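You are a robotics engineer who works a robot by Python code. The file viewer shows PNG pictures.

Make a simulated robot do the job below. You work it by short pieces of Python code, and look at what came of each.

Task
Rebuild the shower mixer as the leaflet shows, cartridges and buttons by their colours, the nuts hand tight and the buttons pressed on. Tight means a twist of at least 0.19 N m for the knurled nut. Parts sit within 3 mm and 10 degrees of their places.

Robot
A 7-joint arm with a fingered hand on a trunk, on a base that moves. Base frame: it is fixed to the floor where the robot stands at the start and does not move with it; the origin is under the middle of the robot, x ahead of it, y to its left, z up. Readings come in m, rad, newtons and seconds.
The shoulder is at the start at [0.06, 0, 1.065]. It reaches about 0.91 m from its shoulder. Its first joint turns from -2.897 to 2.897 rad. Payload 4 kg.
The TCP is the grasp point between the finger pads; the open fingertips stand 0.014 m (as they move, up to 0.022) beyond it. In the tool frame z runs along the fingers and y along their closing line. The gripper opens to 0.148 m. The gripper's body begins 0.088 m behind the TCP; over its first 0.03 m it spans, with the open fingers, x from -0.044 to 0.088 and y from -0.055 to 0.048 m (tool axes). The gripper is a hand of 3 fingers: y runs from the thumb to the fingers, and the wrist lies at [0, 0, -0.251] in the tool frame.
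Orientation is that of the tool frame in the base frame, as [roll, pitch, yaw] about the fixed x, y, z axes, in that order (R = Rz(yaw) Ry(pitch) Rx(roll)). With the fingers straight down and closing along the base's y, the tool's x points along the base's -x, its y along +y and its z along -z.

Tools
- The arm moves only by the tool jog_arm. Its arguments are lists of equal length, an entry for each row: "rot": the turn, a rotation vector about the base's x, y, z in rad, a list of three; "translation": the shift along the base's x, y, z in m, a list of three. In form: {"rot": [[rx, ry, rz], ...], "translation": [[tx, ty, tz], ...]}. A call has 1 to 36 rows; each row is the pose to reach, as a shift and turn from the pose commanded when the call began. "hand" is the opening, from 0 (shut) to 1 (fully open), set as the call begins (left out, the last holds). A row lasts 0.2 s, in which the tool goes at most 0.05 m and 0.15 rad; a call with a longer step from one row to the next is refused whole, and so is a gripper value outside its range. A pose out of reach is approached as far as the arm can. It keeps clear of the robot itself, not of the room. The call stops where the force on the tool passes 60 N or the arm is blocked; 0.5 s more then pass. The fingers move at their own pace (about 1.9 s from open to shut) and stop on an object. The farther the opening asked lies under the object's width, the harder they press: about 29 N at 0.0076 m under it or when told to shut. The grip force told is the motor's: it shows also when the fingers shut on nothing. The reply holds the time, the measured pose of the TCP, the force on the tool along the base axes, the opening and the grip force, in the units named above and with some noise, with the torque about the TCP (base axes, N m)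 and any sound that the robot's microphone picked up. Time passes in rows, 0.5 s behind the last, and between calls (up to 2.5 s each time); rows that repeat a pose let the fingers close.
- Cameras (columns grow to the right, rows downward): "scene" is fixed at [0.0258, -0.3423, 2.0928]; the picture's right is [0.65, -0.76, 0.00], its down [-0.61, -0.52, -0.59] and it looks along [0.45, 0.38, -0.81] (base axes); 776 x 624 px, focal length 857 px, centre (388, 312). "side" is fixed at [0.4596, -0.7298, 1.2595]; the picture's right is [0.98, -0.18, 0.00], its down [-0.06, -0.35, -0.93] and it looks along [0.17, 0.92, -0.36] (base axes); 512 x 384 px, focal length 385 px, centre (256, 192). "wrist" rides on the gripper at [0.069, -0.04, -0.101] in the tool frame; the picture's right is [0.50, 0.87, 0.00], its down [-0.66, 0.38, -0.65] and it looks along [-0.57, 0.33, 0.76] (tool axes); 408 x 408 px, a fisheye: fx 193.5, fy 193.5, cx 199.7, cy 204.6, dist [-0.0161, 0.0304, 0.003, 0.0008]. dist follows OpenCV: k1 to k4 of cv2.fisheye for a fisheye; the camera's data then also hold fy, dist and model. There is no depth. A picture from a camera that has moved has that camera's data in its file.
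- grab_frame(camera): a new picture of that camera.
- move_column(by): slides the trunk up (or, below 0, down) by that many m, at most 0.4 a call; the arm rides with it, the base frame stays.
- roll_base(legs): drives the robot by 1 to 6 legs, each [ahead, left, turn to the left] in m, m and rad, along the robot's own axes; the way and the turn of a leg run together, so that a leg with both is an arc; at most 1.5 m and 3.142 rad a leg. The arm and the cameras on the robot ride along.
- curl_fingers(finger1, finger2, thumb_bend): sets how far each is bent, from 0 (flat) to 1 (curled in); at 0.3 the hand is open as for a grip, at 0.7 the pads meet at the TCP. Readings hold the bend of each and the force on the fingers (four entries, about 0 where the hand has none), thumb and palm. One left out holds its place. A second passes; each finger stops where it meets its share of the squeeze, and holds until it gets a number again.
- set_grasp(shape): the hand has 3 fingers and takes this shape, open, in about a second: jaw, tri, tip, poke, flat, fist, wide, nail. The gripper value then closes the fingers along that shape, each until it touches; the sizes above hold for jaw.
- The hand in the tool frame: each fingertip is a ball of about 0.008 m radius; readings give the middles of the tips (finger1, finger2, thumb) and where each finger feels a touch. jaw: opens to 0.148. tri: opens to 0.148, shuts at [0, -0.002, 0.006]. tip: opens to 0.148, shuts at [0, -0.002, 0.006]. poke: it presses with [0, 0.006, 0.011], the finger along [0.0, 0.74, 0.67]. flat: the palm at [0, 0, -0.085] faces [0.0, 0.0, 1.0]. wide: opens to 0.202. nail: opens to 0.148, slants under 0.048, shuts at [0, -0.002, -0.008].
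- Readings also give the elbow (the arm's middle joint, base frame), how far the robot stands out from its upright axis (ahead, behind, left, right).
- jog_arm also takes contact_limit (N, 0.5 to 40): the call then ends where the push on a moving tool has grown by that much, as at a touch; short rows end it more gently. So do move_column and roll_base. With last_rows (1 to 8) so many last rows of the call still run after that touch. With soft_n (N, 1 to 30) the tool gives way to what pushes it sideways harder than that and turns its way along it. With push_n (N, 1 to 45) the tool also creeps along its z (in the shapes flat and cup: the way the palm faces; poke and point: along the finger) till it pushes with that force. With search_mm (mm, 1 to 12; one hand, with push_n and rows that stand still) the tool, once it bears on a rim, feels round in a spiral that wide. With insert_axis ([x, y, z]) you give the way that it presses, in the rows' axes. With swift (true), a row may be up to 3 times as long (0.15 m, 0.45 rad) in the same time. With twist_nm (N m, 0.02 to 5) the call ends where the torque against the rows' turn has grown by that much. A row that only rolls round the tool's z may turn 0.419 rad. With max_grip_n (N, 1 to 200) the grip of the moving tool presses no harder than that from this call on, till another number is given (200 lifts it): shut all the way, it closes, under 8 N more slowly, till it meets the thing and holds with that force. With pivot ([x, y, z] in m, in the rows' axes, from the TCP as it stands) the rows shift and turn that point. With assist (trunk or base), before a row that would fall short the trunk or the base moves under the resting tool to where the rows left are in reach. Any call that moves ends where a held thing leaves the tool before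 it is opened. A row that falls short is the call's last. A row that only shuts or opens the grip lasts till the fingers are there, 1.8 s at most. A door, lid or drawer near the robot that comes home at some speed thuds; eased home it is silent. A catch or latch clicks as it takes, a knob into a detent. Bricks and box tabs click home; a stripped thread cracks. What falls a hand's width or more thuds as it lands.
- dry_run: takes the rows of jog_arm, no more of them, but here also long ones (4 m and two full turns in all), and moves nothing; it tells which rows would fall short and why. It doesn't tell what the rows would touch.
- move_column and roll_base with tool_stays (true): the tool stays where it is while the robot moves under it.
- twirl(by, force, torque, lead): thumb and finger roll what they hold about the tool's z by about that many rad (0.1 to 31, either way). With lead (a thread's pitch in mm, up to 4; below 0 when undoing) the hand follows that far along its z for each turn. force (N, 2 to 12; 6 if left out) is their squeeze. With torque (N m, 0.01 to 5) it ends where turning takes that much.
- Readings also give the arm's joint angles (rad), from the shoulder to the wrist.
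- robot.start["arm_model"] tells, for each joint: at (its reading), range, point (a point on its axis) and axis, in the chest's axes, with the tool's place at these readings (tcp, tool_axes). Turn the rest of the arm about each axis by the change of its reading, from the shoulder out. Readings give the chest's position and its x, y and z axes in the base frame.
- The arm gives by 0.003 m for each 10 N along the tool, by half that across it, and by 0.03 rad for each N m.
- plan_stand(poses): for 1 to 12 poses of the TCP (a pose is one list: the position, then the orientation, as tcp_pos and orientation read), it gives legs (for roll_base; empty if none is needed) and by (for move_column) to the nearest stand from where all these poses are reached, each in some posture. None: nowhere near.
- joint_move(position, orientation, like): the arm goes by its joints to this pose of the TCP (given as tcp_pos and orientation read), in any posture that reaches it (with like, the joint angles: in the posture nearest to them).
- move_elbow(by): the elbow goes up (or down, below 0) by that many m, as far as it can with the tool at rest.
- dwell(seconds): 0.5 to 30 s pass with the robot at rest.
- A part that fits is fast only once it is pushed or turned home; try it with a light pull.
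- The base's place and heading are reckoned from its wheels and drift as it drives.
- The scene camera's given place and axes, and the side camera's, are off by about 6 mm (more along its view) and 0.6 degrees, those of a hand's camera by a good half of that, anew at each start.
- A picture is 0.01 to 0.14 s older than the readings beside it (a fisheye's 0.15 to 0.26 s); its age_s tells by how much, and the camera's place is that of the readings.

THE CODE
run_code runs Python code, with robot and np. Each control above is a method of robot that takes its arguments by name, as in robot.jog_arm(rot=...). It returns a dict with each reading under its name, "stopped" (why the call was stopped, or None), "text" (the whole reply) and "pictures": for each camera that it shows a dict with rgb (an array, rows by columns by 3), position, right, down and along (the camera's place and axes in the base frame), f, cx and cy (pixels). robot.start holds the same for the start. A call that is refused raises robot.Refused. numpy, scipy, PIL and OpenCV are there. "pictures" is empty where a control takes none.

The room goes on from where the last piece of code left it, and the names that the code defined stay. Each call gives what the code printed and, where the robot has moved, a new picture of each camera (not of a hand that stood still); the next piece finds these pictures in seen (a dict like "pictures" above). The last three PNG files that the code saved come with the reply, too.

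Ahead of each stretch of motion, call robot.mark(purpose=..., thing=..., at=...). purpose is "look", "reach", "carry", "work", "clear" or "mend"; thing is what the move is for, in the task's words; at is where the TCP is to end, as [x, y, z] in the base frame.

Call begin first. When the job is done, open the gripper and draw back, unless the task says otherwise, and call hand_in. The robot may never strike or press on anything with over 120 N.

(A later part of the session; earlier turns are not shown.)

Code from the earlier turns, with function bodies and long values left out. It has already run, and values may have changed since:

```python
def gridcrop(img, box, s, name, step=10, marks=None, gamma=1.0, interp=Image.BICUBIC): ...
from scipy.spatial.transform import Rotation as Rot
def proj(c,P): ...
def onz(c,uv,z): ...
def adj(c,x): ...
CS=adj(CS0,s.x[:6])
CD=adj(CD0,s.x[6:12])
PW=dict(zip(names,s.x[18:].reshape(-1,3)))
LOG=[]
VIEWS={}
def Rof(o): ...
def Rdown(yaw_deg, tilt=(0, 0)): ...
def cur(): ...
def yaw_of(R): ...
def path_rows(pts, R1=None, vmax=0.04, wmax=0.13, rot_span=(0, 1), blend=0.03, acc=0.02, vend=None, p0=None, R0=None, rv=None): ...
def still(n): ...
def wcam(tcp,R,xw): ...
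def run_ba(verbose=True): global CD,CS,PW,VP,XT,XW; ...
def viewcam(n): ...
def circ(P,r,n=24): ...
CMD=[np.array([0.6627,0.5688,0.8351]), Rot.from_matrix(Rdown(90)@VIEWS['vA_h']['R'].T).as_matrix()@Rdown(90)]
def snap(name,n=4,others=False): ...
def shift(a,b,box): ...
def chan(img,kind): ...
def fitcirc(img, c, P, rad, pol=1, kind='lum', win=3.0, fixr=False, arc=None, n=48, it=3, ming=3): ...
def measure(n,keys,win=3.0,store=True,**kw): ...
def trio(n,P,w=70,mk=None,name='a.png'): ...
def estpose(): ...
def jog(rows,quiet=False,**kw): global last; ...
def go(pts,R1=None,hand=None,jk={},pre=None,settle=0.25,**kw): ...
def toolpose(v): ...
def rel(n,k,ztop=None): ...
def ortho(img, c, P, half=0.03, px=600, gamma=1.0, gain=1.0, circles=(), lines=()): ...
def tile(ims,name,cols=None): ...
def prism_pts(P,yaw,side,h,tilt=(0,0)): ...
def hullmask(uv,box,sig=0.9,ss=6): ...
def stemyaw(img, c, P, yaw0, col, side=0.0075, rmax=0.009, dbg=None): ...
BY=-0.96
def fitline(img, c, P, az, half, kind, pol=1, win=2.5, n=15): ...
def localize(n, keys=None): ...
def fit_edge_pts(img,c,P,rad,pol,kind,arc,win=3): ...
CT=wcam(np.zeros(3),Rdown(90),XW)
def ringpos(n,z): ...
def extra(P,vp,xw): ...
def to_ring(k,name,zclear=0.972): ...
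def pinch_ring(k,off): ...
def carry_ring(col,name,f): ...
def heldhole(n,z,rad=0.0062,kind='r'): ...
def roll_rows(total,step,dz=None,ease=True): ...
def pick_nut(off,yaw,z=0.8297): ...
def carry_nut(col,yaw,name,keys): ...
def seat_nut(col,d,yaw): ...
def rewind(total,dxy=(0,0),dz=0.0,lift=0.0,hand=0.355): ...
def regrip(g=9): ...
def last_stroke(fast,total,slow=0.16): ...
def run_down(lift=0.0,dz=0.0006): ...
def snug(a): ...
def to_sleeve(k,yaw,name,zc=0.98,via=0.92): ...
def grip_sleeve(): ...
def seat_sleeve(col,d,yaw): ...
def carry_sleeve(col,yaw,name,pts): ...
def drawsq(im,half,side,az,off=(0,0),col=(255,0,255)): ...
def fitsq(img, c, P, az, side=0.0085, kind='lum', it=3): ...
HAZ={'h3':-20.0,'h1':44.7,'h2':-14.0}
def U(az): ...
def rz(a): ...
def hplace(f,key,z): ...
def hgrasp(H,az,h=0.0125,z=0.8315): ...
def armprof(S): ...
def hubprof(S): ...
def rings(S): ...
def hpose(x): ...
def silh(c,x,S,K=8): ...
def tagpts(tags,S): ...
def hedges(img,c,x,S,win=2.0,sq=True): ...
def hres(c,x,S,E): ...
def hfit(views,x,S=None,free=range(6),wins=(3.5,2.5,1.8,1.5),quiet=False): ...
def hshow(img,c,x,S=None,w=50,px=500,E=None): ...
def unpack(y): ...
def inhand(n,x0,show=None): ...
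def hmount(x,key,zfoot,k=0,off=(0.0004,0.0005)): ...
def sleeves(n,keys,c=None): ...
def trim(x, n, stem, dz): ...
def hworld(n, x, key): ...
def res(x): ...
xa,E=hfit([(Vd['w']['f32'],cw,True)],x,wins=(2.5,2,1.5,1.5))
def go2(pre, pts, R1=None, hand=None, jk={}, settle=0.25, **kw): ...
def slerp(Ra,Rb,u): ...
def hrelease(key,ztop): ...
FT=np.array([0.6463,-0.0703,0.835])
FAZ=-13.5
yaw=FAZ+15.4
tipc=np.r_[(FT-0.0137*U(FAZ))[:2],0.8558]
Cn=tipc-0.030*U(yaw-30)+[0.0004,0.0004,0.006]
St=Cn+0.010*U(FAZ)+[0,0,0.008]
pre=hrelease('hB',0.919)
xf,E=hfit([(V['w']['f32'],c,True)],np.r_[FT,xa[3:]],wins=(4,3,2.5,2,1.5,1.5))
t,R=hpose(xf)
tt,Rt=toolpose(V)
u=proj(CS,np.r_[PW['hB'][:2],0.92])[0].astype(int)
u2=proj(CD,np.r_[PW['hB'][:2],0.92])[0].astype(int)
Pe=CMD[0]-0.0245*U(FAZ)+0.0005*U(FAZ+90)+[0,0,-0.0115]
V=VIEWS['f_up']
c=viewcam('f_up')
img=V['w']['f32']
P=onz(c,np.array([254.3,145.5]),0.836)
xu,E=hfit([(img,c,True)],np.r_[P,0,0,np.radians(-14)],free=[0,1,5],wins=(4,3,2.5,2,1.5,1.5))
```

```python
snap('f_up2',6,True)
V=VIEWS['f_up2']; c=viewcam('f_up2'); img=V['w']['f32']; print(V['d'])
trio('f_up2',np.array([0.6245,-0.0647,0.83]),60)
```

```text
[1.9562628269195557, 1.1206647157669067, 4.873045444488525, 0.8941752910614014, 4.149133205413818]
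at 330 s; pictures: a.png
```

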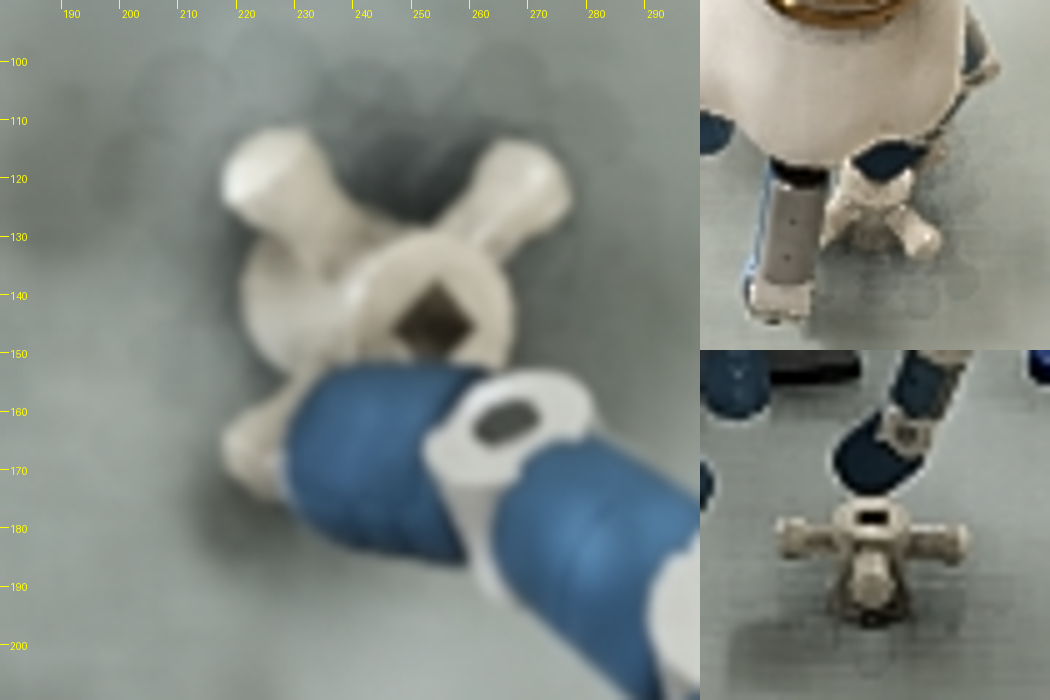

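```python
xt,E=hfit([(img,c,True)],np.r_[0.635,-0.067,0.839,0.08,0.35,np.radians(-12)],wins=(4,3.5,3,2.5,2,1.5,1.5))
t,R=hpose(xt); az=np.degrees(np.arctan2(R[1,2],R[0,2])); piv=t+R@[0,0,-0.028]+0.013*(np.cos(np.arccos(R[2,2]))*U(az)-np.sin(np.arccos(R[2,2]))*np.array([0,0,1])); print('pivot',piv,'centre',piv-0.013*U(az))
xs_,E=hfit([(V['sd']['f32'],CD,False),(V['sc']['f32'],CS,False)],np.r_[(piv-0.013*U(az))[:2],0.835,0,0,np.radians(-13)],free=[0,1,2,5],wins=(2,1.5,1.5))
tile([hshow(img,c,xt),hshow(V['sd']['f32'],CD,xs_,w=20),hshow(V['sc']['f32'],CS,xs_,w=25)],'a.png')
```

```text
top mm [634.47 -66.73 838.74] tilt deg [ 4.9 19.3] yaw -13.3 res 0.124
pivot [ 0.6371 -0.0674  0.808 ] centre [ 0.6245 -0.0642  0.808 ]
top mm [622.25 -66.23 834.97] tilt deg [0. 0.] yaw -12.8 res 0.29
at 330 s; pictures: a.png
```

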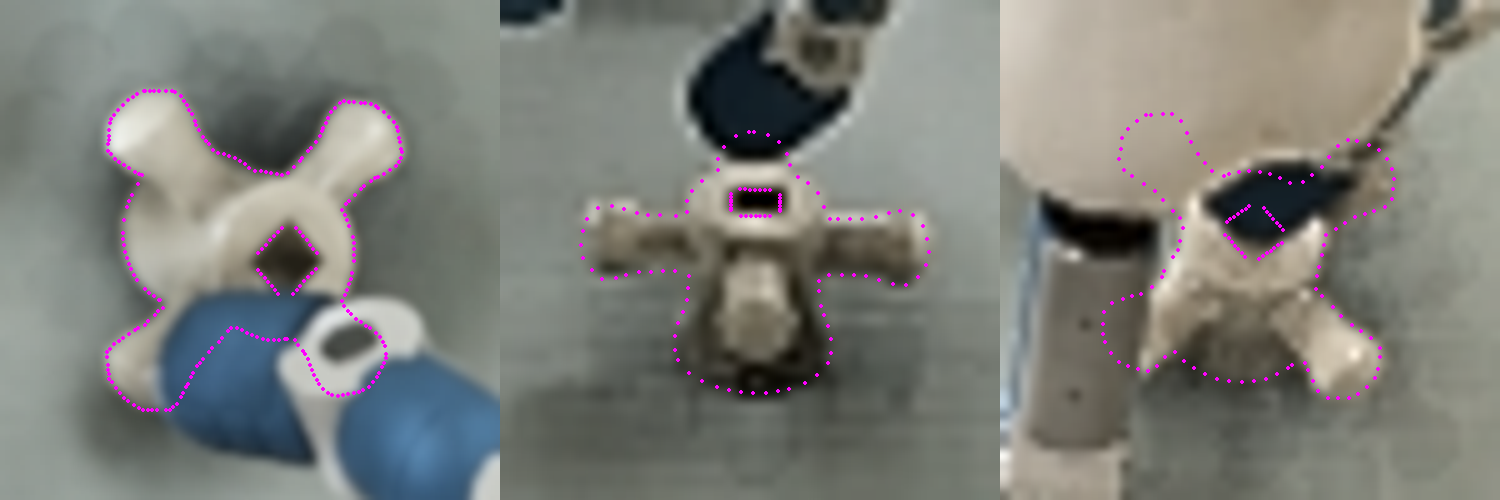

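```python
PW['h3']=np.array([0.6235,-0.0652,0.836]); HAZ['h3']=-13.0
G,yaw=hgrasp(PW['h3'],HAZ['h3']); yaw-=0.7
robot.mark(purpose='reach',thing='cross handle',at=G.tolist())
r=go([np.r_[G[:2],0.856]],Rdown(yaw),hand=0.257,acc=0.012,vend=0.008)
def hhover(n,k):
    snap(n,6,True); V=VIEWS[n]; img=V['w']['f32']; t,R=toolpose(V); M=R@Rdown(90).T
    x0=np.r_[M.T@(PW[k]-t),0,0,np.radians(75)]
    x,E=hfit([(img,CT,True)],x0,free=[0,1,5],wins=(5,4,3,2,1.5,1.5)); xf,E=hfit([(img,CT,True)],x,wins=(2,1.5,1.5))
    print('along',x[:3]@U(120),'lat',x[:3]@U(210),'| free: along',xf[:3]@U(120))
    hshow(img,CT,x).save('a.png'); return x,xf
x,xf=hhover('h3_h2','h3')
```

```text
4 rows: ok | t 331.0 pos [0.6131, -0.0709, 0.856] ori [-3.139, -0.005, 0.03] F [-0.1, 0.9, -0.8] M [0.03, 0.0, 0.01] gap 0.0366 grip 0.0 | meas-cmd mm [-0.2  0.5  0. ] [ 3. -5.  0.] {}
top mm [ -5.57  10.3  -19.76] tilt deg [0. 0.] yaw 75.3 res 0.212
top mm [ -5.95  11.07 -18.07] tilt deg [0.  0.1] yaw 75.3 res 0.112
along 0.011700664907037962 lat -0.0003285930225268687 | free: along 0.012557665391907237
at 331 s; pictures: scene, wrist, side, a.png
```

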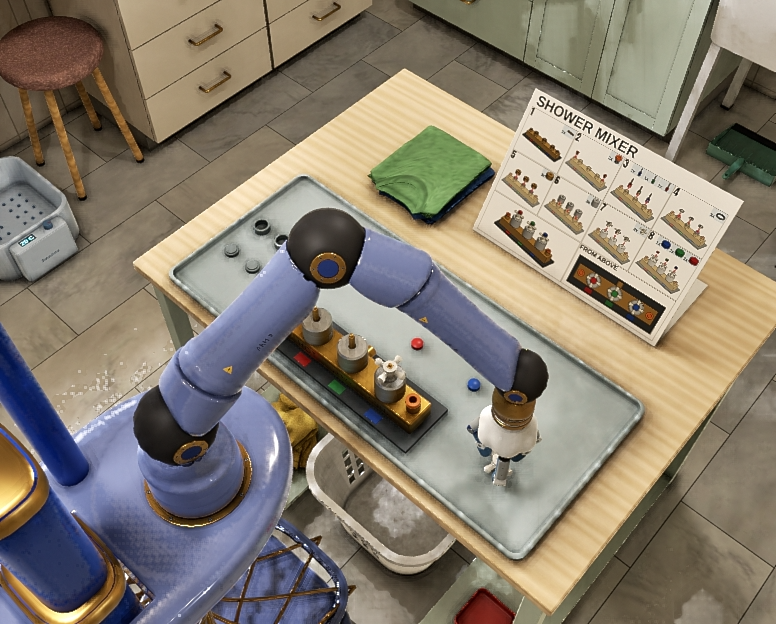

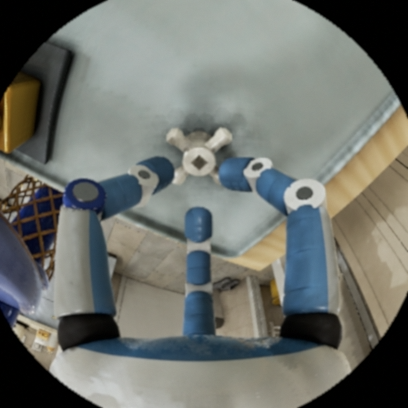

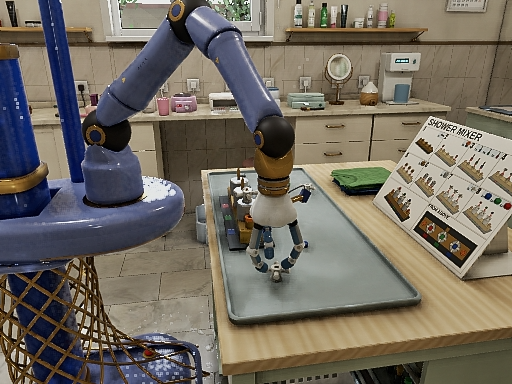

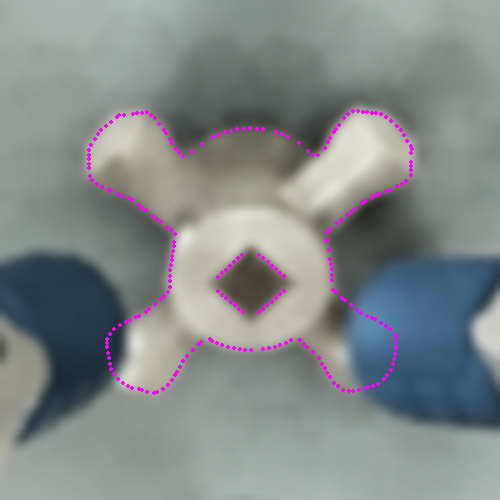

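```python
for L in LOG[-5:]: print(L['time_s'],L['finger_gap'],L['bend'],L['fingertips'],L['finger forces'],L.get('touch'))
for n in ['h2_h','h2_d']: print(n,VIEWS[n]['tips'].tolist())
tile([gridcrop(VIEWS[n]['w']['rgb'],(110,110,290,270),4,None) for n in ['h2_h','h3_h2']],'a.png')
```

```text
324.0 0.0209 [0.64, 0.72, 0.63] [[0.0176, 0.0087, 0.0064], [-0.0043, 0.0023, 0.004], [0.0, -0.0186, 0.0042]] [7.5, 5.5, 0.1, 0.0, 6.0, 0.0] [[0.0181, 0.0063, 0.0109], [-0.0023, 0.001, 0.004], [0.0009, -0.0154, 0.0041]]
325.3 0.0201 [0.64, 0.72, 0.63] [[0.0176, 0.0087, 0.0064], [-0.0043, 0.0023, 0.004], [0.0006, -0.0176, 0.0051]] [10.6, 6.8, 0.0, 0.0, 9.9, 0.0] [[0.0189, 0.0053, 0.0128], [-0.002, 0.0009, 0.0043], [0.0007, -0.017, 0.0034]]
328.2 0.0446 [0.58, 0.58, 0.58] [[0.0268, 0.0153, 0.0064], [-0.0257, 0.0146, 0.0064], [0.0005, -0.0297, 0.006]] [0.0, 0.0, 0.1, 0.0, 0.1, 0.1] None
329.9 0.0446 [0.58, 0.58, 0.58] [[0.0268, 0.0153, 0.0064], [-0.0257, 0.0146, 0.0064], [0.0005, -0.0297, 0.006]] [0.0, 0.0, 0.0, 0.0, 0.1, 0.0] None
331.0 0.0366 [0.61, 0.61, 0.6] [[0.0225, 0.0117, 0.0051], [-0.0222, 0.0127, 0.0052], [-0.0004, -0.0266, 0.0054]] [0.0, 0.0, 0.0, 0.1, 0.1, 0.0] None
h2_h [[0.0227, 0.0128, 0.006], [-0.0231, 0.0133, 0.0066], [0.0004, -0.0269, 0.0061]]
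h2_d [[0.0227, 0.0128, 0.006], [-0.0231, 0.0133, 0.0066], [0.0004, -0.0269, 0.0061]]
at 331 s; pictures: a.png
```

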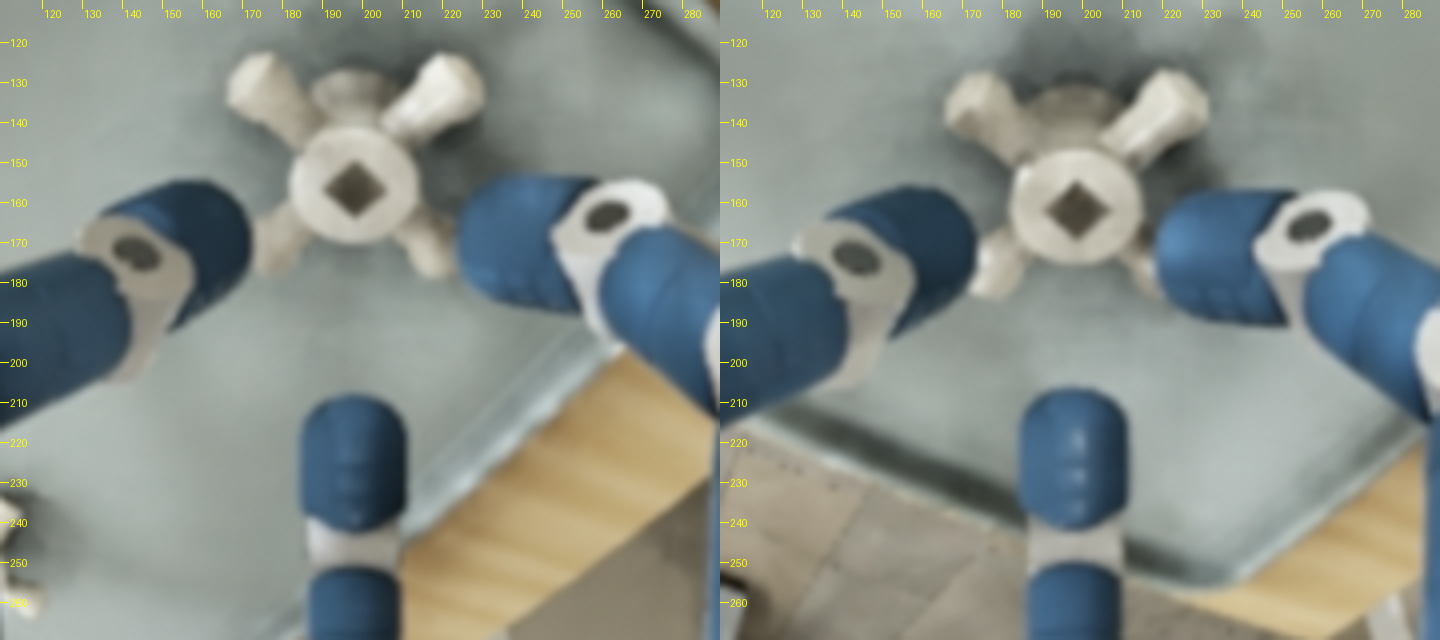

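```python
xm=0.5*(x+xf)
yaw=yaw+(np.degrees(xm[5])-75)
G=np.r_[(CMD[0]+(xm[:3]@U(120)-0.013)*U(yaw+30)+(xm[:3]@U(210))*U(yaw+120))[:2],0.832]
r=go([np.r_[G[:2],0.851],G],Rdown(yaw),hand=0.285,jk=dict(contact_limit=3),vmax=0.005,settle=0,rot_span=(0,0.35),blend=0.003)
snap('h3_d2',4); xa_,ia=inhand('h3_d2',np.r_[0.013*U(120)[:2],0.0046,0,0,np.radians(75)])
ok=r['stopped'] is None and abs(xa_[:3]@U(120)-0.013)<0.002 and abs(xa_[:3]@U(210))<0.002
if ok:
    r=jog(still(5),hand=0,max_grip_n=10)
    print(r['bend'],r['finger forces'],r['fingertips'],r.get('touch'))
    snap('h3_g2',6); xb_,ib=inhand('h3_g2',xa_); tile([ia,ib],'a.png')
else: ia.save('a.png')
```

```text
5 rows: ok | t 332.4 pos [0.6122, -0.0736, 0.8335] ori [3.141, -0.005, 0.037] F [0.6, 0.6, -0.2] M [-0.01, -0.02, -0.01] gap 0.0417 grip 0.2 | meas-cmd mm [-0.5 -1.4  1.5] [-0. -5.  2.] {}
h3_d2 top mm [-7.52 11.88  4.93] tilt deg [-0.4  0.1] yaw 74.5 res 0.112
   foot mm [ -7.58  11.67 -22.99] axis along/lat deg [ 0.3 -0.3]
5 rows: ok | t 334.3 pos [0.6123, -0.0735, 0.8337] ori [3.141, -0.005, 0.037] F [0.4, -0.5, -0.2] M [0.01, 0.0, 0.0] gap 0.0251 grip 5.8 | meas-cmd mm [-0.4 -1.3  1.7] [-0. -5.  2.] {'mean force': [0.08, 0.17, 0.02], 'touch': [[0.0159, 0.0088, 0.0047], [0.0023, -0.0006, 0.0047], [0.0, -0.0173, 0.0047]]}
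[0.62, 0.72, 0.62] [2.9, 2.2, 0.1, 0.0, 3.0, 0.0] [[0.0207, 0.0122, 0.0054], [-0.0043, 0.0025, 0.0042], [0.0005, -0.022, 0.0044]] [[0.0159, 0.0088, 0.0047], [0.0023, -0.0006, 0.0047], [0.0, -0.0173, 0.0047]]
h3_g2 top mm [-7.65 14.56  5.59] tilt deg [-0.6  0.1] yaw 75.6 res 0.125
   foot mm [ -7.71  14.28 -22.33] axis along/lat deg [ 0.4 -0.4]
at 334 s; pictures: scene, wrist, side, a.png
```

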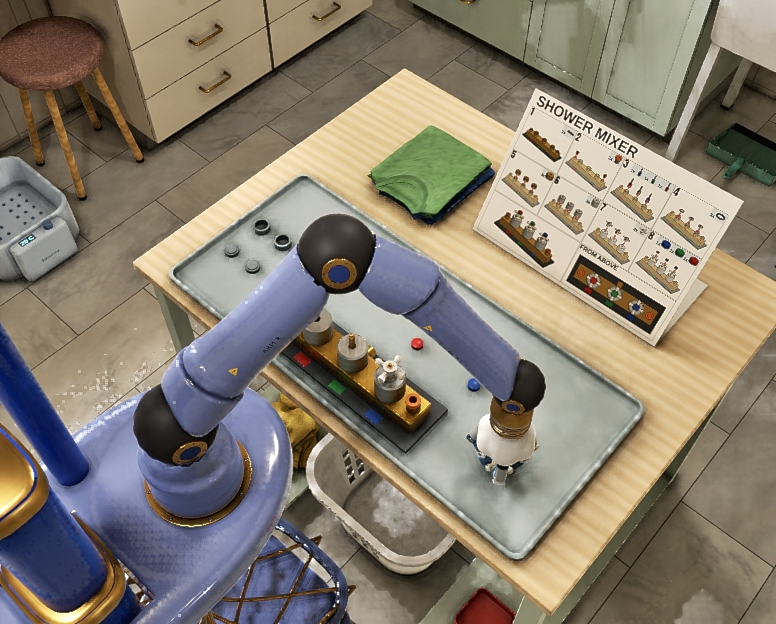

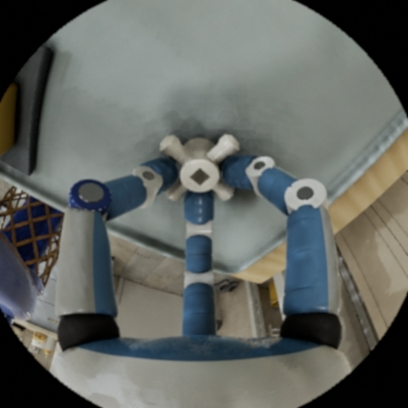

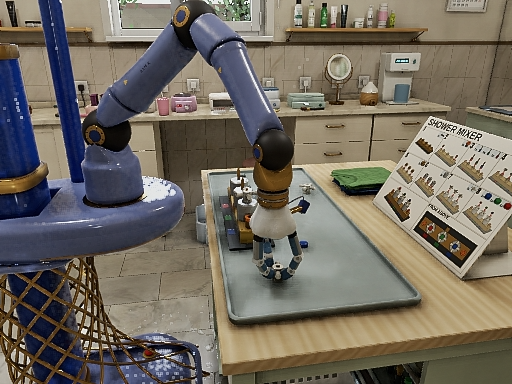

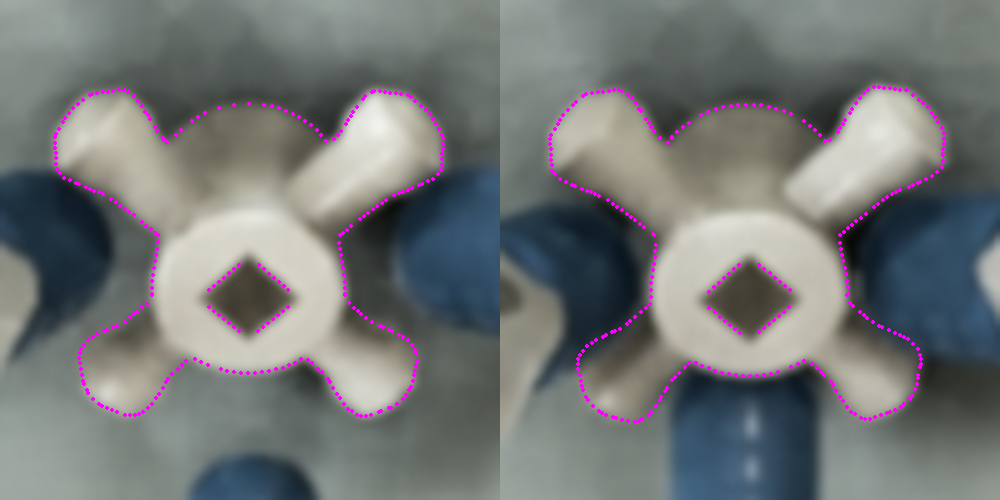

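```python
robot.mark(purpose='carry',thing='cross handle',at=[0.587,0.223,0.919])
r=jog(dict(translation=[[0,0,0],[0,0,0.003],[0,0,0.007],[0,0,0.010]],rot=[[0,0,0]]*4))
print(r['bend'],r['finger forces'],r['fingertips'],r.get('touch'))
snap('h3_l',6,True); x2,ib=inhand('h3_l',xb_); ib.save('a.png')
```

```text
4 rows: ok | t 335.6 pos [0.6116, -0.0725, 0.8428] ori [3.141, -0.004, 0.04] F [0.3, -0.6, 0.2] M [-0.03, -0.01, -0.01] gap 0.0226 grip 9.3 | meas-cmd mm [-1.1 -0.3  0.8] [-0. -4.  5.] {'touch': [[0.0146, 0.0092, 0.006], [0.0014, -0.0003, 0.0056], [0.0005, -0.0156, 0.0057]]}
[0.63, 0.72, 0.62] [7.0, 5.9, 0.0, 0.1, 6.6, 0.1] [[0.0184, 0.0115, 0.0053], [-0.0043, 0.0025, 0.0042], [0.0001, -0.0213, 0.0052]] [[0.0146, 0.0092, 0.006], [0.0014, -0.0003, 0.0056], [0.0005, -0.0156, 0.0057]]
h3_l top mm [-7.74 14.79  5.62] tilt deg [-3.4 -1.2] yaw 75.4 res 0.184
   foot mm [ -7.15  13.13 -22.24] axis along/lat deg [ 3.6 -0.7]
at 336 s; pictures: scene, wrist, side, a.png
```

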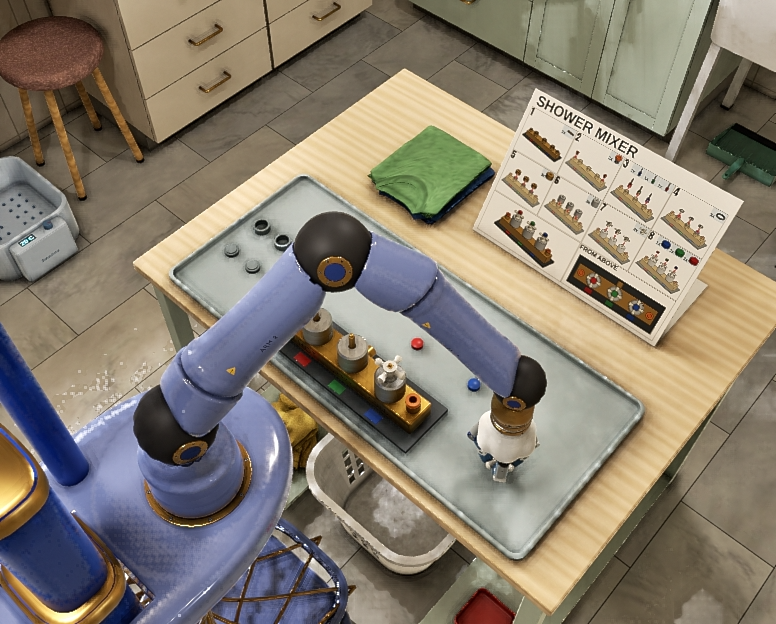

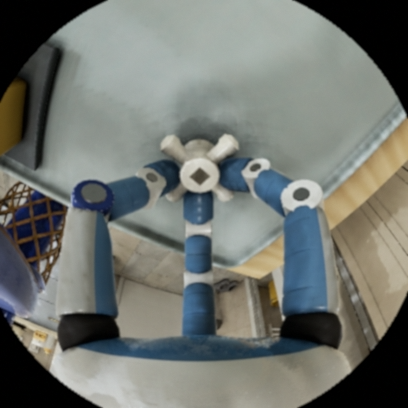

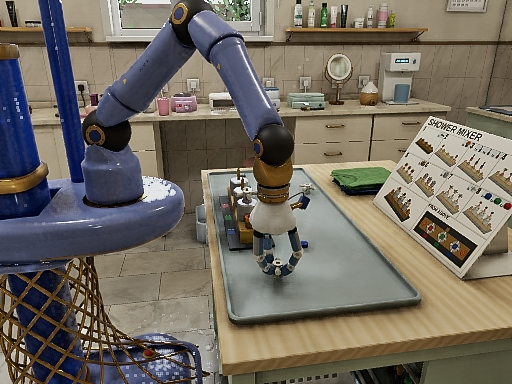

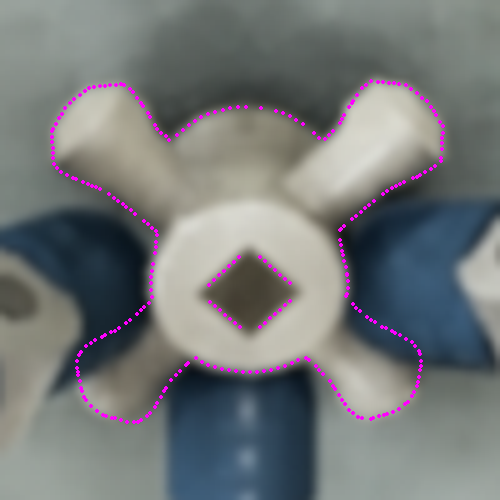

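```python
T,RT=hmount(x2,'hG',0.939,off=(0.0007,0.0007)); print(T,yaw_of(RT),RT[:,2])
p=CMD[0].copy()
robot.mark(purpose='carry',thing='cross handle',at=[T[0],T[1],0.92])
r=go([p+[0,0.005,0.06],[0.595,0.08,0.985],T+[0,0,0.02],T],RT,rot_span=(0.1,0.8),vend=0.008,vmax=0.036,acc=0.014)
print(r['bend'],r['finger forces'],r.get('touch'))
snap('hdG_hov',6,True)
x3,i3=inhand('hdG_hov',x2)
o=sleeves('hdG_hov',['slG','slR'])
for x_ in (x2,x3): trim(x_,'hdG_hov',o['slG']['P'],0)
c=viewcam('hdG_hov')
tile([i3,ortho(VIEWS['hdG_hov']['w']['f32'],c,PW['slG'],0.035,500,gamma=0.7,circles=(0.0062,0.024))],'a.png')
```

```text
[0.5859 0.2206 0.9603] 13.622963103465246 [ 0.0528  0.0345 -0.998 ]
15 rows: ok | t 339.1 pos [0.5858, 0.221, 0.9608] ori [-3.126, -0.063, 0.241] F [0.1, -0.2, -0.6] M [0.02, -0.02, 0.0] gap 0.0223 grip 10.0 | meas-cmd mm [-0.1  0.4  0.5] [-5. -5.  3.] {'touch': [[0.0151, 0.0092, 0.0059], [0.0015, -0.0004, 0.0055], [-0.0001, -0.0159, 0.0058]]}
[0.63, 0.72, 0.62] [8.2, 6.0, 0.1, 0.1, 7.4, 0.1] [[0.0151, 0.0092, 0.0059], [0.0015, -0.0004, 0.0055], [-0.0001, -0.0159, 0.0058]]
hdG_hov top mm [-8.03 15.15  5.82] tilt deg [-2.8 -1.8] yaw 76.4 res 0.101
   foot mm [ -7.12  13.77 -22.06] axis along/lat deg [3.4 0.2]
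hdG_hov slG hole d mm [2.49 1.33] 30 0.11
hdG_hov slR hole d mm [ 1.95 -0.42] 30 0.08
foot [0.5987 0.2311 0.9383] off mm [-1.2  -0.98] turn deg [ 0.23  0.38 -0.11]
foot [0.5993 0.2312 0.9385] off mm [-0.59 -0.86] turn deg [ 0.72  1.08 -1.14]
at 339 s; pictures: scene, wrist, side, a.png
```

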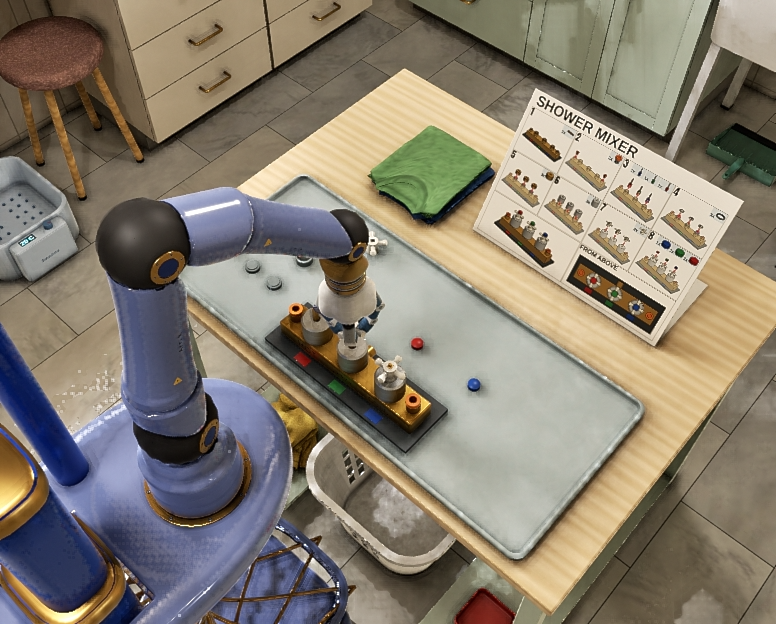

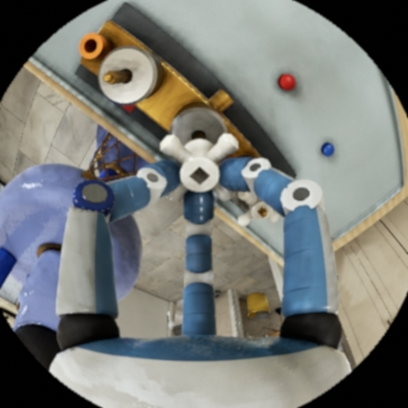

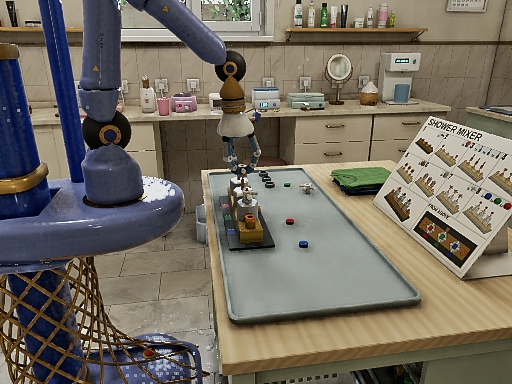

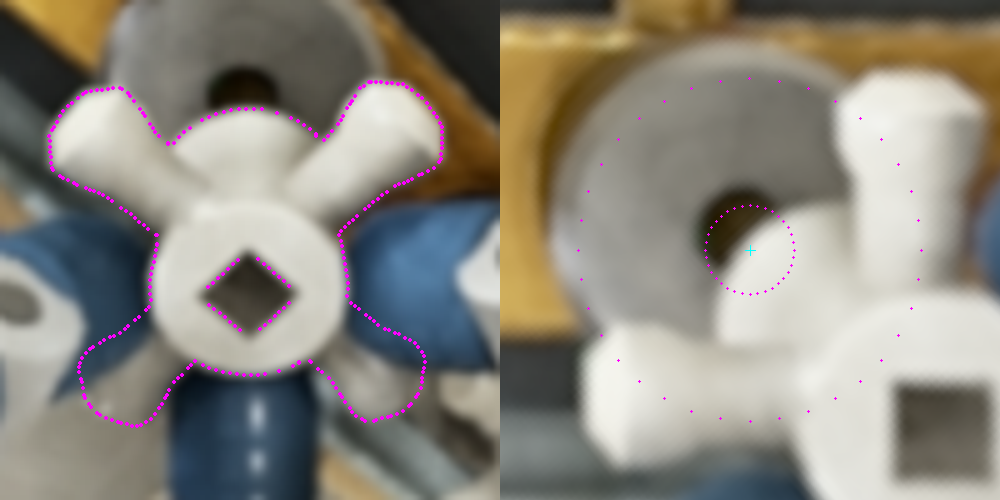

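```python
xm=0.3*x2+0.7*x3
P1,R1,zf=trim(xm,'hdG_hov',o['slG']['P']-[0.0006,0.0009,0],0)
z0=P1[2]
r=go([P1+[0,0,-0.004],P1+[0,0,0.8945-zf]],R1,jk=dict(contact_limit=5),vmax=0.004,settle=0,rot_span=(0,0.1),blend=0.001)
zfoot=zf+CMD[0][2]-z0
print('foot z',zfoot,r['bend'],r['finger forces'],r.get('touch'))
if zfoot<0.905:
    robot.mark(purpose='work',thing='cross handle',at=(CMD[0]-[0,0,0.002]).tolist())
    r=jog(still(4),push_n=7); print(r['bend'],r['finger forces'],r.get('touch'))
snap('hdG_on',6,True)
x4,i4=inhand('hdG_on',x3); hworld('hdG_on',x4,'hG')
trio('hdG_on',np.r_[PW['hG'][:2],0.92],60)
```

```text
foot [0.5991 0.2312 0.9385] off mm [-0.17  0.01] turn deg [ 0.57  0.87 -0.83]
11 rows: stopped in row 11: the force on the tool changed by as much  | t 342.0 pos [0.5842, 0.2216, 0.9219] ori [-3.11, -0.054, 0.225] F [0.3, 1.3, 2.9] M [0.01, -0.05, 0.01] gap 0.0211 grip 10.3 | meas-cmd mm [-2.   1.   0.8] [-1. -7.  2.] {'touch': [[0.0135, 0.0095, 0.0043], [0.0, 0.0008, 0.0041], [-0.0004, -0.0149, 0.0049]]}
foot z 0.8991875362610249 [0.64, 0.72, 0.63] [8.4, 6.1, 0.0, 0.0, 7.6, 0.0] [[0.0135, 0.0095, 0.0043], [0.0, 0.0008, 0.0041], [-0.0004, -0.0149, 0.0049]]
4 rows: ok | t 343.1 pos [0.5847, 0.2214, 0.9208] ori [-3.109, -0.057, 0.224] F [-0.7, 0.2, 7.9] M [-0.01, -0.08, 0.02] gap 0.0212 grip 10.2 | meas-cmd mm [-1.5  0.8  2.9] [  1. -10.   1.] {'mean force': [-0.23, 0.64, 5.04], 'touch': [[0.0141, 0.0103, 0.0041], [0.0015, 0.001, 0.004], [-0.0003, -0.0153, 0.0039]]}
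[0.64, 0.72, 0.63] [9.6, 8.2, 0.0, 0.1, 7.8, 0.1] [[0.0141, 0.0103, 0.0041], [0.0015, 0.001, 0.004], [-0.0003, -0.0153, 0.0039]]
hdG_on top mm [-7.18 14.53  6.79] tilt deg [-2.8 -1. ] yaw 76.1 res 0.101
   foot mm [ -6.7   13.16 -21.09] axis along/lat deg [ 2.9 -0.5]
hdG_on top by size [0.5981 0.2308 0.9275] top on the stem axis [0.5977 0.2304 0.9266] axis deg [-0.2 -1. ] yaw -0.9
at 343 s; pictures: scene, wrist, side, a.png
```

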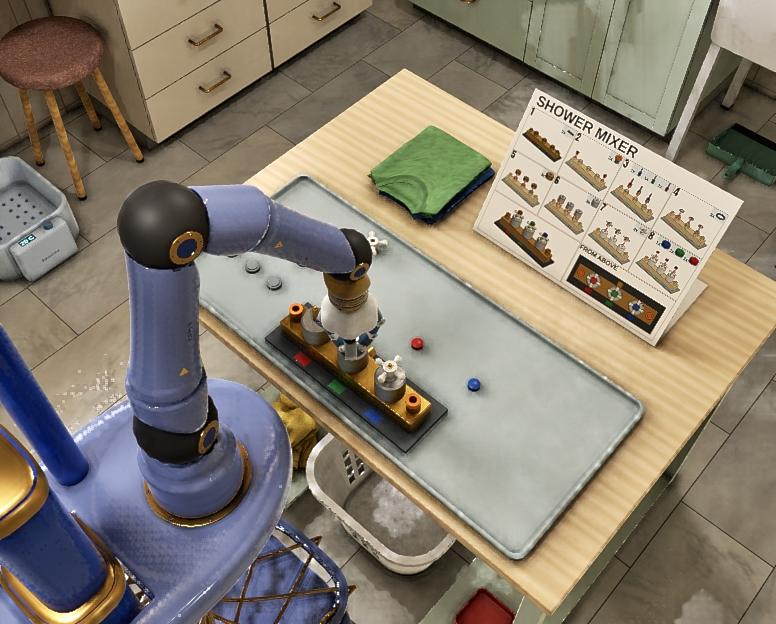

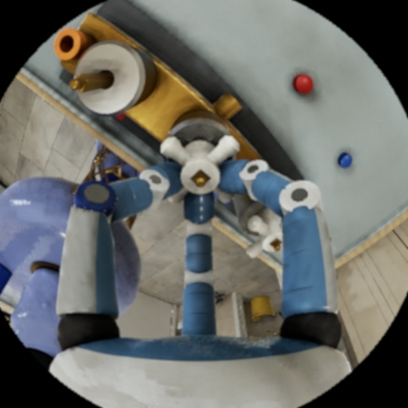

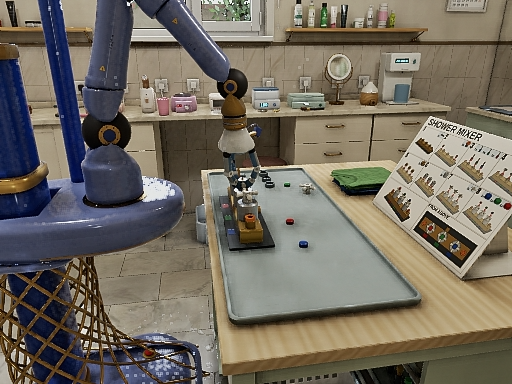

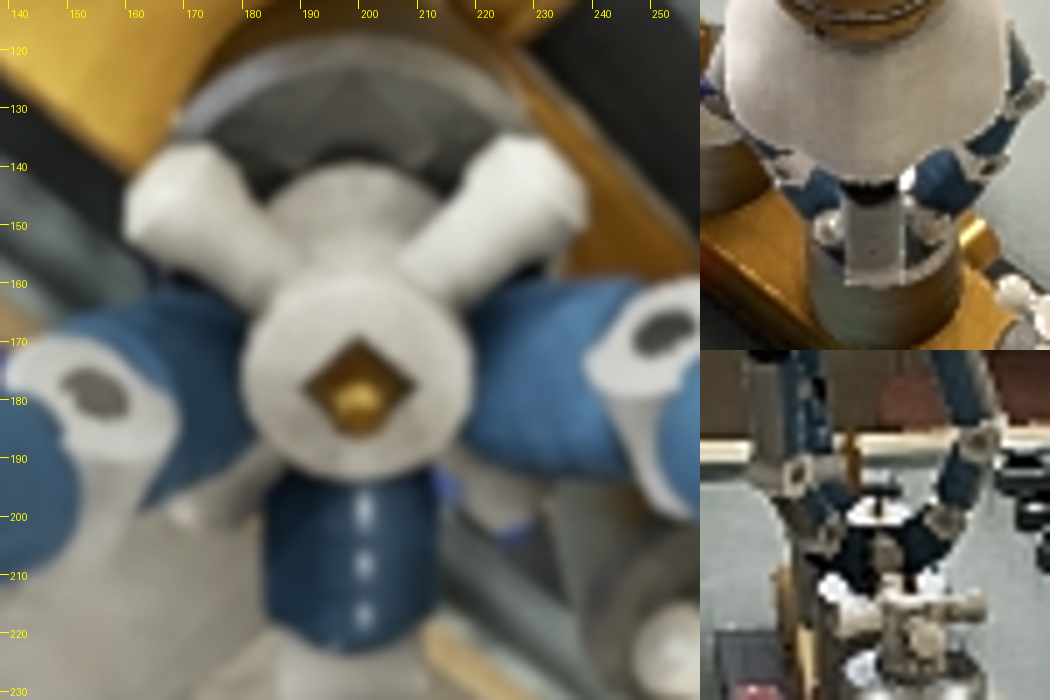

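```python
G,yaw=hgrasp(PW['h1'],HAZ['h1'],h=0.0135); print(G,yaw)
p=CMD[0].copy()
robot.mark(purpose='reach',thing='cross handle',at=G.tolist())
r=go([np.r_[p[:2],0.975],np.r_[G[:2]+[-0.015,-0.01],0.895],np.r_[G[:2],0.857]],Rdown(yaw),hand=0.285,pre=[[0,0,0.0015],[0,0,0.005]],rot_span=(0.18,0.85),vend=0.012,acc=0.016,blend=0.025)
x,xf=hhover('h1_h','h1')
```

```text
[0.8338 0.3841 0.8315] 60.1
15 rows: ok | t 346.5 pos [0.8338, 0.3842, 0.8568] ori [3.139, -0.003, 1.051] F [0.2, -0.4, -0.7] M [0.02, 0.01, 0.02] gap 0.0423 grip 0.0 | meas-cmd mm [-0.   0.1 -0.2] [ 1. -4.  2.] {}
top mm [ -7.31  12.23 -20.04] tilt deg [0. 0.] yaw 74.6 res 0.198
top mm [ -7.44  12.49 -19.25] tilt deg [0.4 0.4] yaw 74.6 res 0.115
along 0.014244936070373575 lat 0.00022099577270350695 | free: along 0.014535349185520251
at 346 s; pictures: scene, wrist, side, a.png
```

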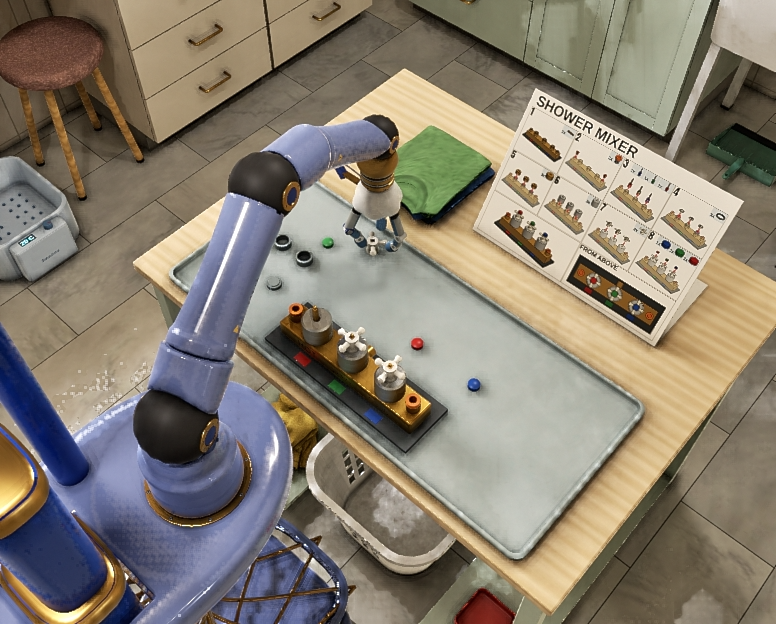

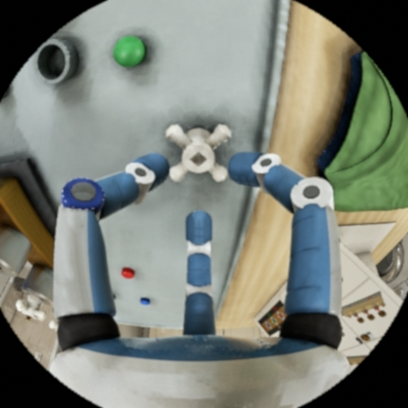

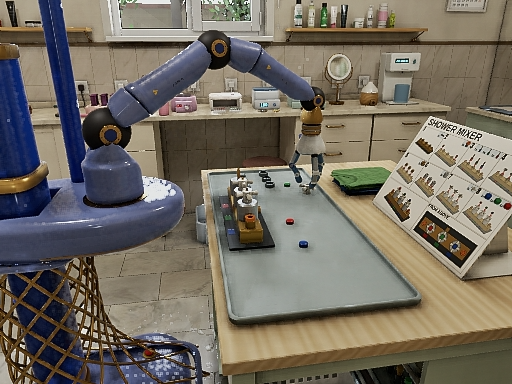

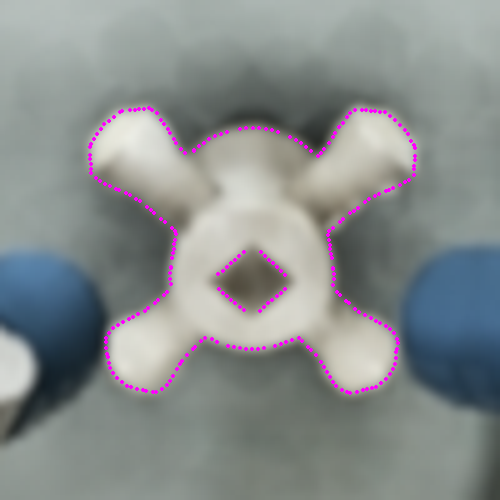

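```python
xm=0.5*(x+xf)
yaw=yaw+(np.degrees(xm[5])-75)
G=np.r_[(CMD[0]+(xm[:3]@U(120)-0.0135)*U(yaw+30)+(xm[:3]@U(210))*U(yaw+120))[:2],0.832]
r=go([np.r_[G[:2],0.851],G],Rdown(yaw),jk=dict(contact_limit=3),vmax=0.005,settle=0,rot_span=(0,0.35),blend=0.003)
snap('h1_d',4); xa_,ia=inhand('h1_d',np.r_[0.0135*U(120)[:2],0.0046,0,0,np.radians(75)]); ims=[ia]
ok=r['stopped'] is None and abs(xa_[:3]@U(120)-0.0135)<0.002 and abs(xa_[:3]@U(210))<0.002
if ok:
    r=jog(still(5),hand=0,max_grip_n=10)
    print(r['bend'],r['finger forces'],r.get('touch'))
    snap('h1_g',4); xb_,ib=inhand('h1_g',xa_); ims.append(ib)
    if len(r.get('touch') or [])==3 and min(np.array(r['finger forces'])[[0,1,4]])>1.5 and np.abs(xb_[3:5]).max()<0.1:
        robot.mark(purpose='carry',thing='cross handle',at=[0.587,0.306,0.92])
        r=jog(dict(translation=[[0,0,0],[0,0,0.003],[0,0,0.007],[0,0,0.010]],rot=[[0,0,0]]*4))
        print(r['bend'],r['finger forces'],r.get('touch'))
        snap('h1_l',6,True); x2,ic=inhand('h1_l',xb_); ims.append(ic)
tile(ims,'a.png')
```

```text
6 rows: ok | t 348.1 pos [0.8334, 0.3836, 0.8331] ori [3.14, -0.002, 1.042] F [-0.4, 0.4, -0.1] M [0.0, 0.01, 0.02] gap 0.0423 grip 0.0 | meas-cmd mm [-0.2 -1.4  1.1] [ 1. -2. -1.] {}
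h1_d top mm [-8.   11.73  5.08] tilt deg [-0.   0.3] yaw 75.2 res 0.152
   foot mm [ -8.16  11.72 -22.84] axis along/lat deg [-0.2 -0.3]
5 rows: ok | t 350.0 pos [0.8334, 0.3839, 0.8334] ori [3.138, -0.002, 1.042] F [0.1, 0.4, -0.5] M [0.0, -0.01, -0.01] gap 0.0231 grip 5.0 | meas-cmd mm [-0.2 -1.1  1.4] [-0. -4. -1.] {'mean force': [-0.04, -0.09, -0.04], 'touch': [[0.0169, 0.0095, 0.005], [0.002, 0.0017, 0.0043], [0.0018, -0.0162, 0.0046]]}
[0.62, 0.71, 0.62] [3.2, 1.9, 0.0, 0.0, 2.6, 0.1] [[0.0169, 0.0095, 0.005], [0.002, 0.0017, 0.0043], [0.0018, -0.0162, 0.0046]]
h1_g top mm [-6.76 14.56  5.6 ] tilt deg [0.1 0.5] yaw 78.0 res 0.12
   foot mm [ -6.99  14.62 -22.32] axis along/lat deg [-0.3 -0.4]
4 rows: ok | t 351.3 pos [0.8333, 0.385, 0.8433] ori [3.138, -0.002, 1.042] F [0.1, -0.3, -0.7] M [-0.01, 0.0, 0.0] gap 0.0222 grip 7.8 | meas-cmd mm [-0.3  0.   1.3] [-0. -4. -1.] {'touch': [[0.0157, 0.0093, 0.0054], [0.002, 0.0008, 0.0035], [0.0002, -0.0156, 0.0043]]}
[0.62, 0.72, 0.62] [6.8, 5.3, 0.1, 0.0, 5.9, 0.0] [[0.0157, 0.0093, 0.0054], [0.002, 0.0008, 0.0035], [0.0002, -0.0156, 0.0043]]
h1_l top mm [-7.23 14.98  5.87] tilt deg [-2.9 -1.2] yaw 77.5 res 0.128
   foot mm [ -6.63  13.59 -22.01] axis along/lat deg [ 3.1 -0.4]
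at 351 s; pictures: scene, wrist, side, a.png
```

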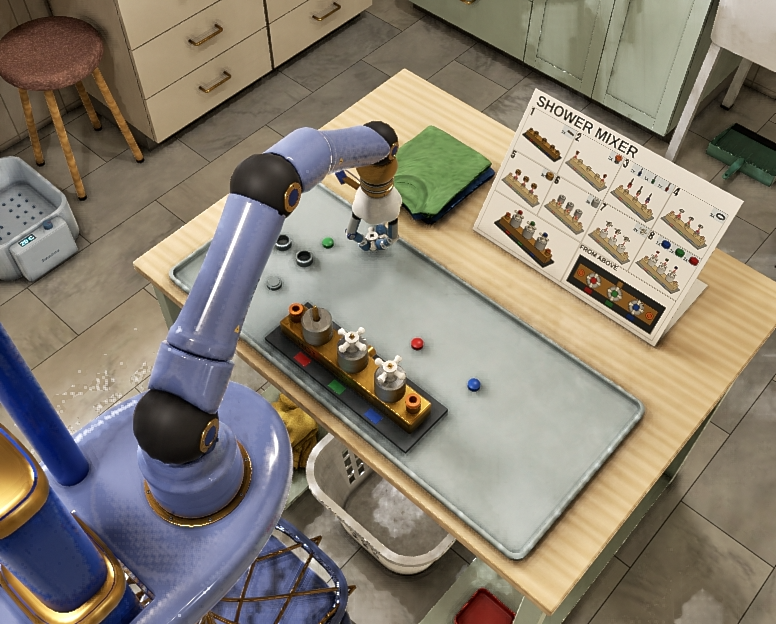

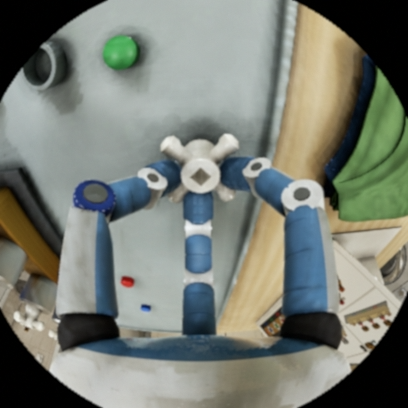

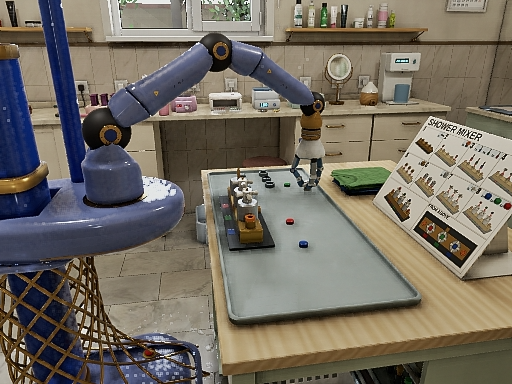

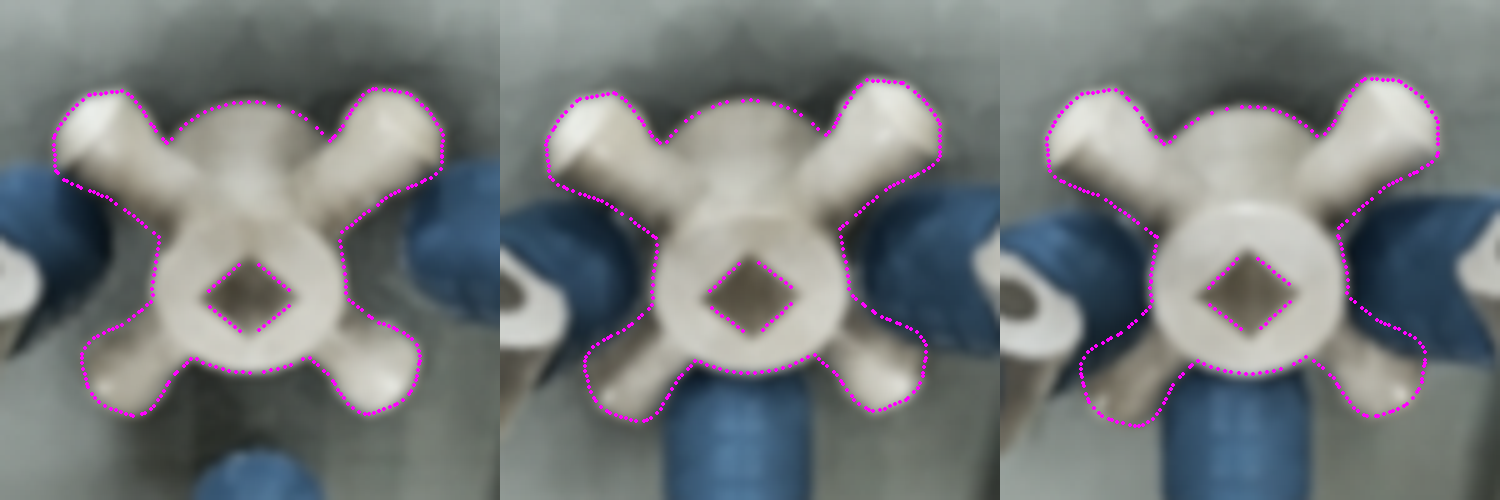

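```python
T,RT=hmount(x2,'hR',0.939,off=(0.0004,0.0005)); print(T,yaw_of(RT),RT[:,2])
p=CMD[0].copy()
robot.mark(purpose='carry',thing='cross handle',at=[T[0],T[1],0.92])
r=go([p+[-0.012,-0.004,0.06],T+[0.05,0.016,0.022],T+[0,0,0.016],T],RT,rot_span=(0.1,0.8),vend=0.007,vmax=0.036,acc=0.014)
print(r['bend'],r['finger forces'],r.get('touch'))
snap('hdR_hov',6,True)
x3,i3=inhand('hdR_hov',x2)
o=sleeves('hdR_hov',['slR'])
c=viewcam('hdR_hov'); img=VIEWS['hdR_hov']['w']['f32']
measure('hdR_hov',['vL'],store=False)
for x_ in (x2,x3): trim(x_,'hdR_hov',o['slR']['P'],0)
print('tool-cmd',np.round((toolpose(VIEWS['hdR_hov'])[0]-CMD[0])*1000,1))
tile([i3,ortho(img,c,PW['slR'],0.035,500,gamma=0.7,circles=(0.0062,0.024))],'a.png')
```

```text
[0.5862 0.3065 0.9602] 11.555693750345075 [ 0.0445  0.0309 -0.9985]
14 rows: ok | t 354.4 pos [0.5851, 0.3062, 0.961] ori [-3.124, -0.052, 0.204] F [0.4, -0.7, -0.7] M [0.02, -0.01, 0.02] gap 0.0215 grip 7.4 | meas-cmd mm [-1.1 -0.3  0.8] [-3. -3.  2.] {'touch': [[0.0159, 0.0096, 0.0044], [0.0025, 0.0005, 0.0048], [0.0015, -0.0152, 0.0043]]}
[0.62, 0.72, 0.63] [7.8, 4.5, 0.0, 0.1, 5.5, 0.1] [[0.0159, 0.0096, 0.0044], [0.0025, 0.0005, 0.0048], [0.0015, -0.0152, 0.0043]]
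hdR_hov top mm [-7.07 15.15  6.97] tilt deg [-2.2 -1.5] yaw 77.1 res 0.103
   foot mm [ -6.36  14.07 -20.92] axis along/lat deg [2.7 0.2]
hdR_hov slR hole d mm [0.66 0.46] 30 0.1
hdR_hov vL d mm [-0.6  0.5] r 6.4 n 48 res 0.03 uv [157.4  98.4]
foot [0.5985 0.3166 0.9387] off mm [-0.9  0.3] turn deg [ 0.07  0.18 -0.15]
foot [0.599  0.3164 0.9398] off mm [-0.43  0.1 ] turn deg [0.17 0.84 0.18]
tool-cmd [-0.7  0.2 -0.4]
at 354 s; pictures: scene, wrist, side, a.png
```

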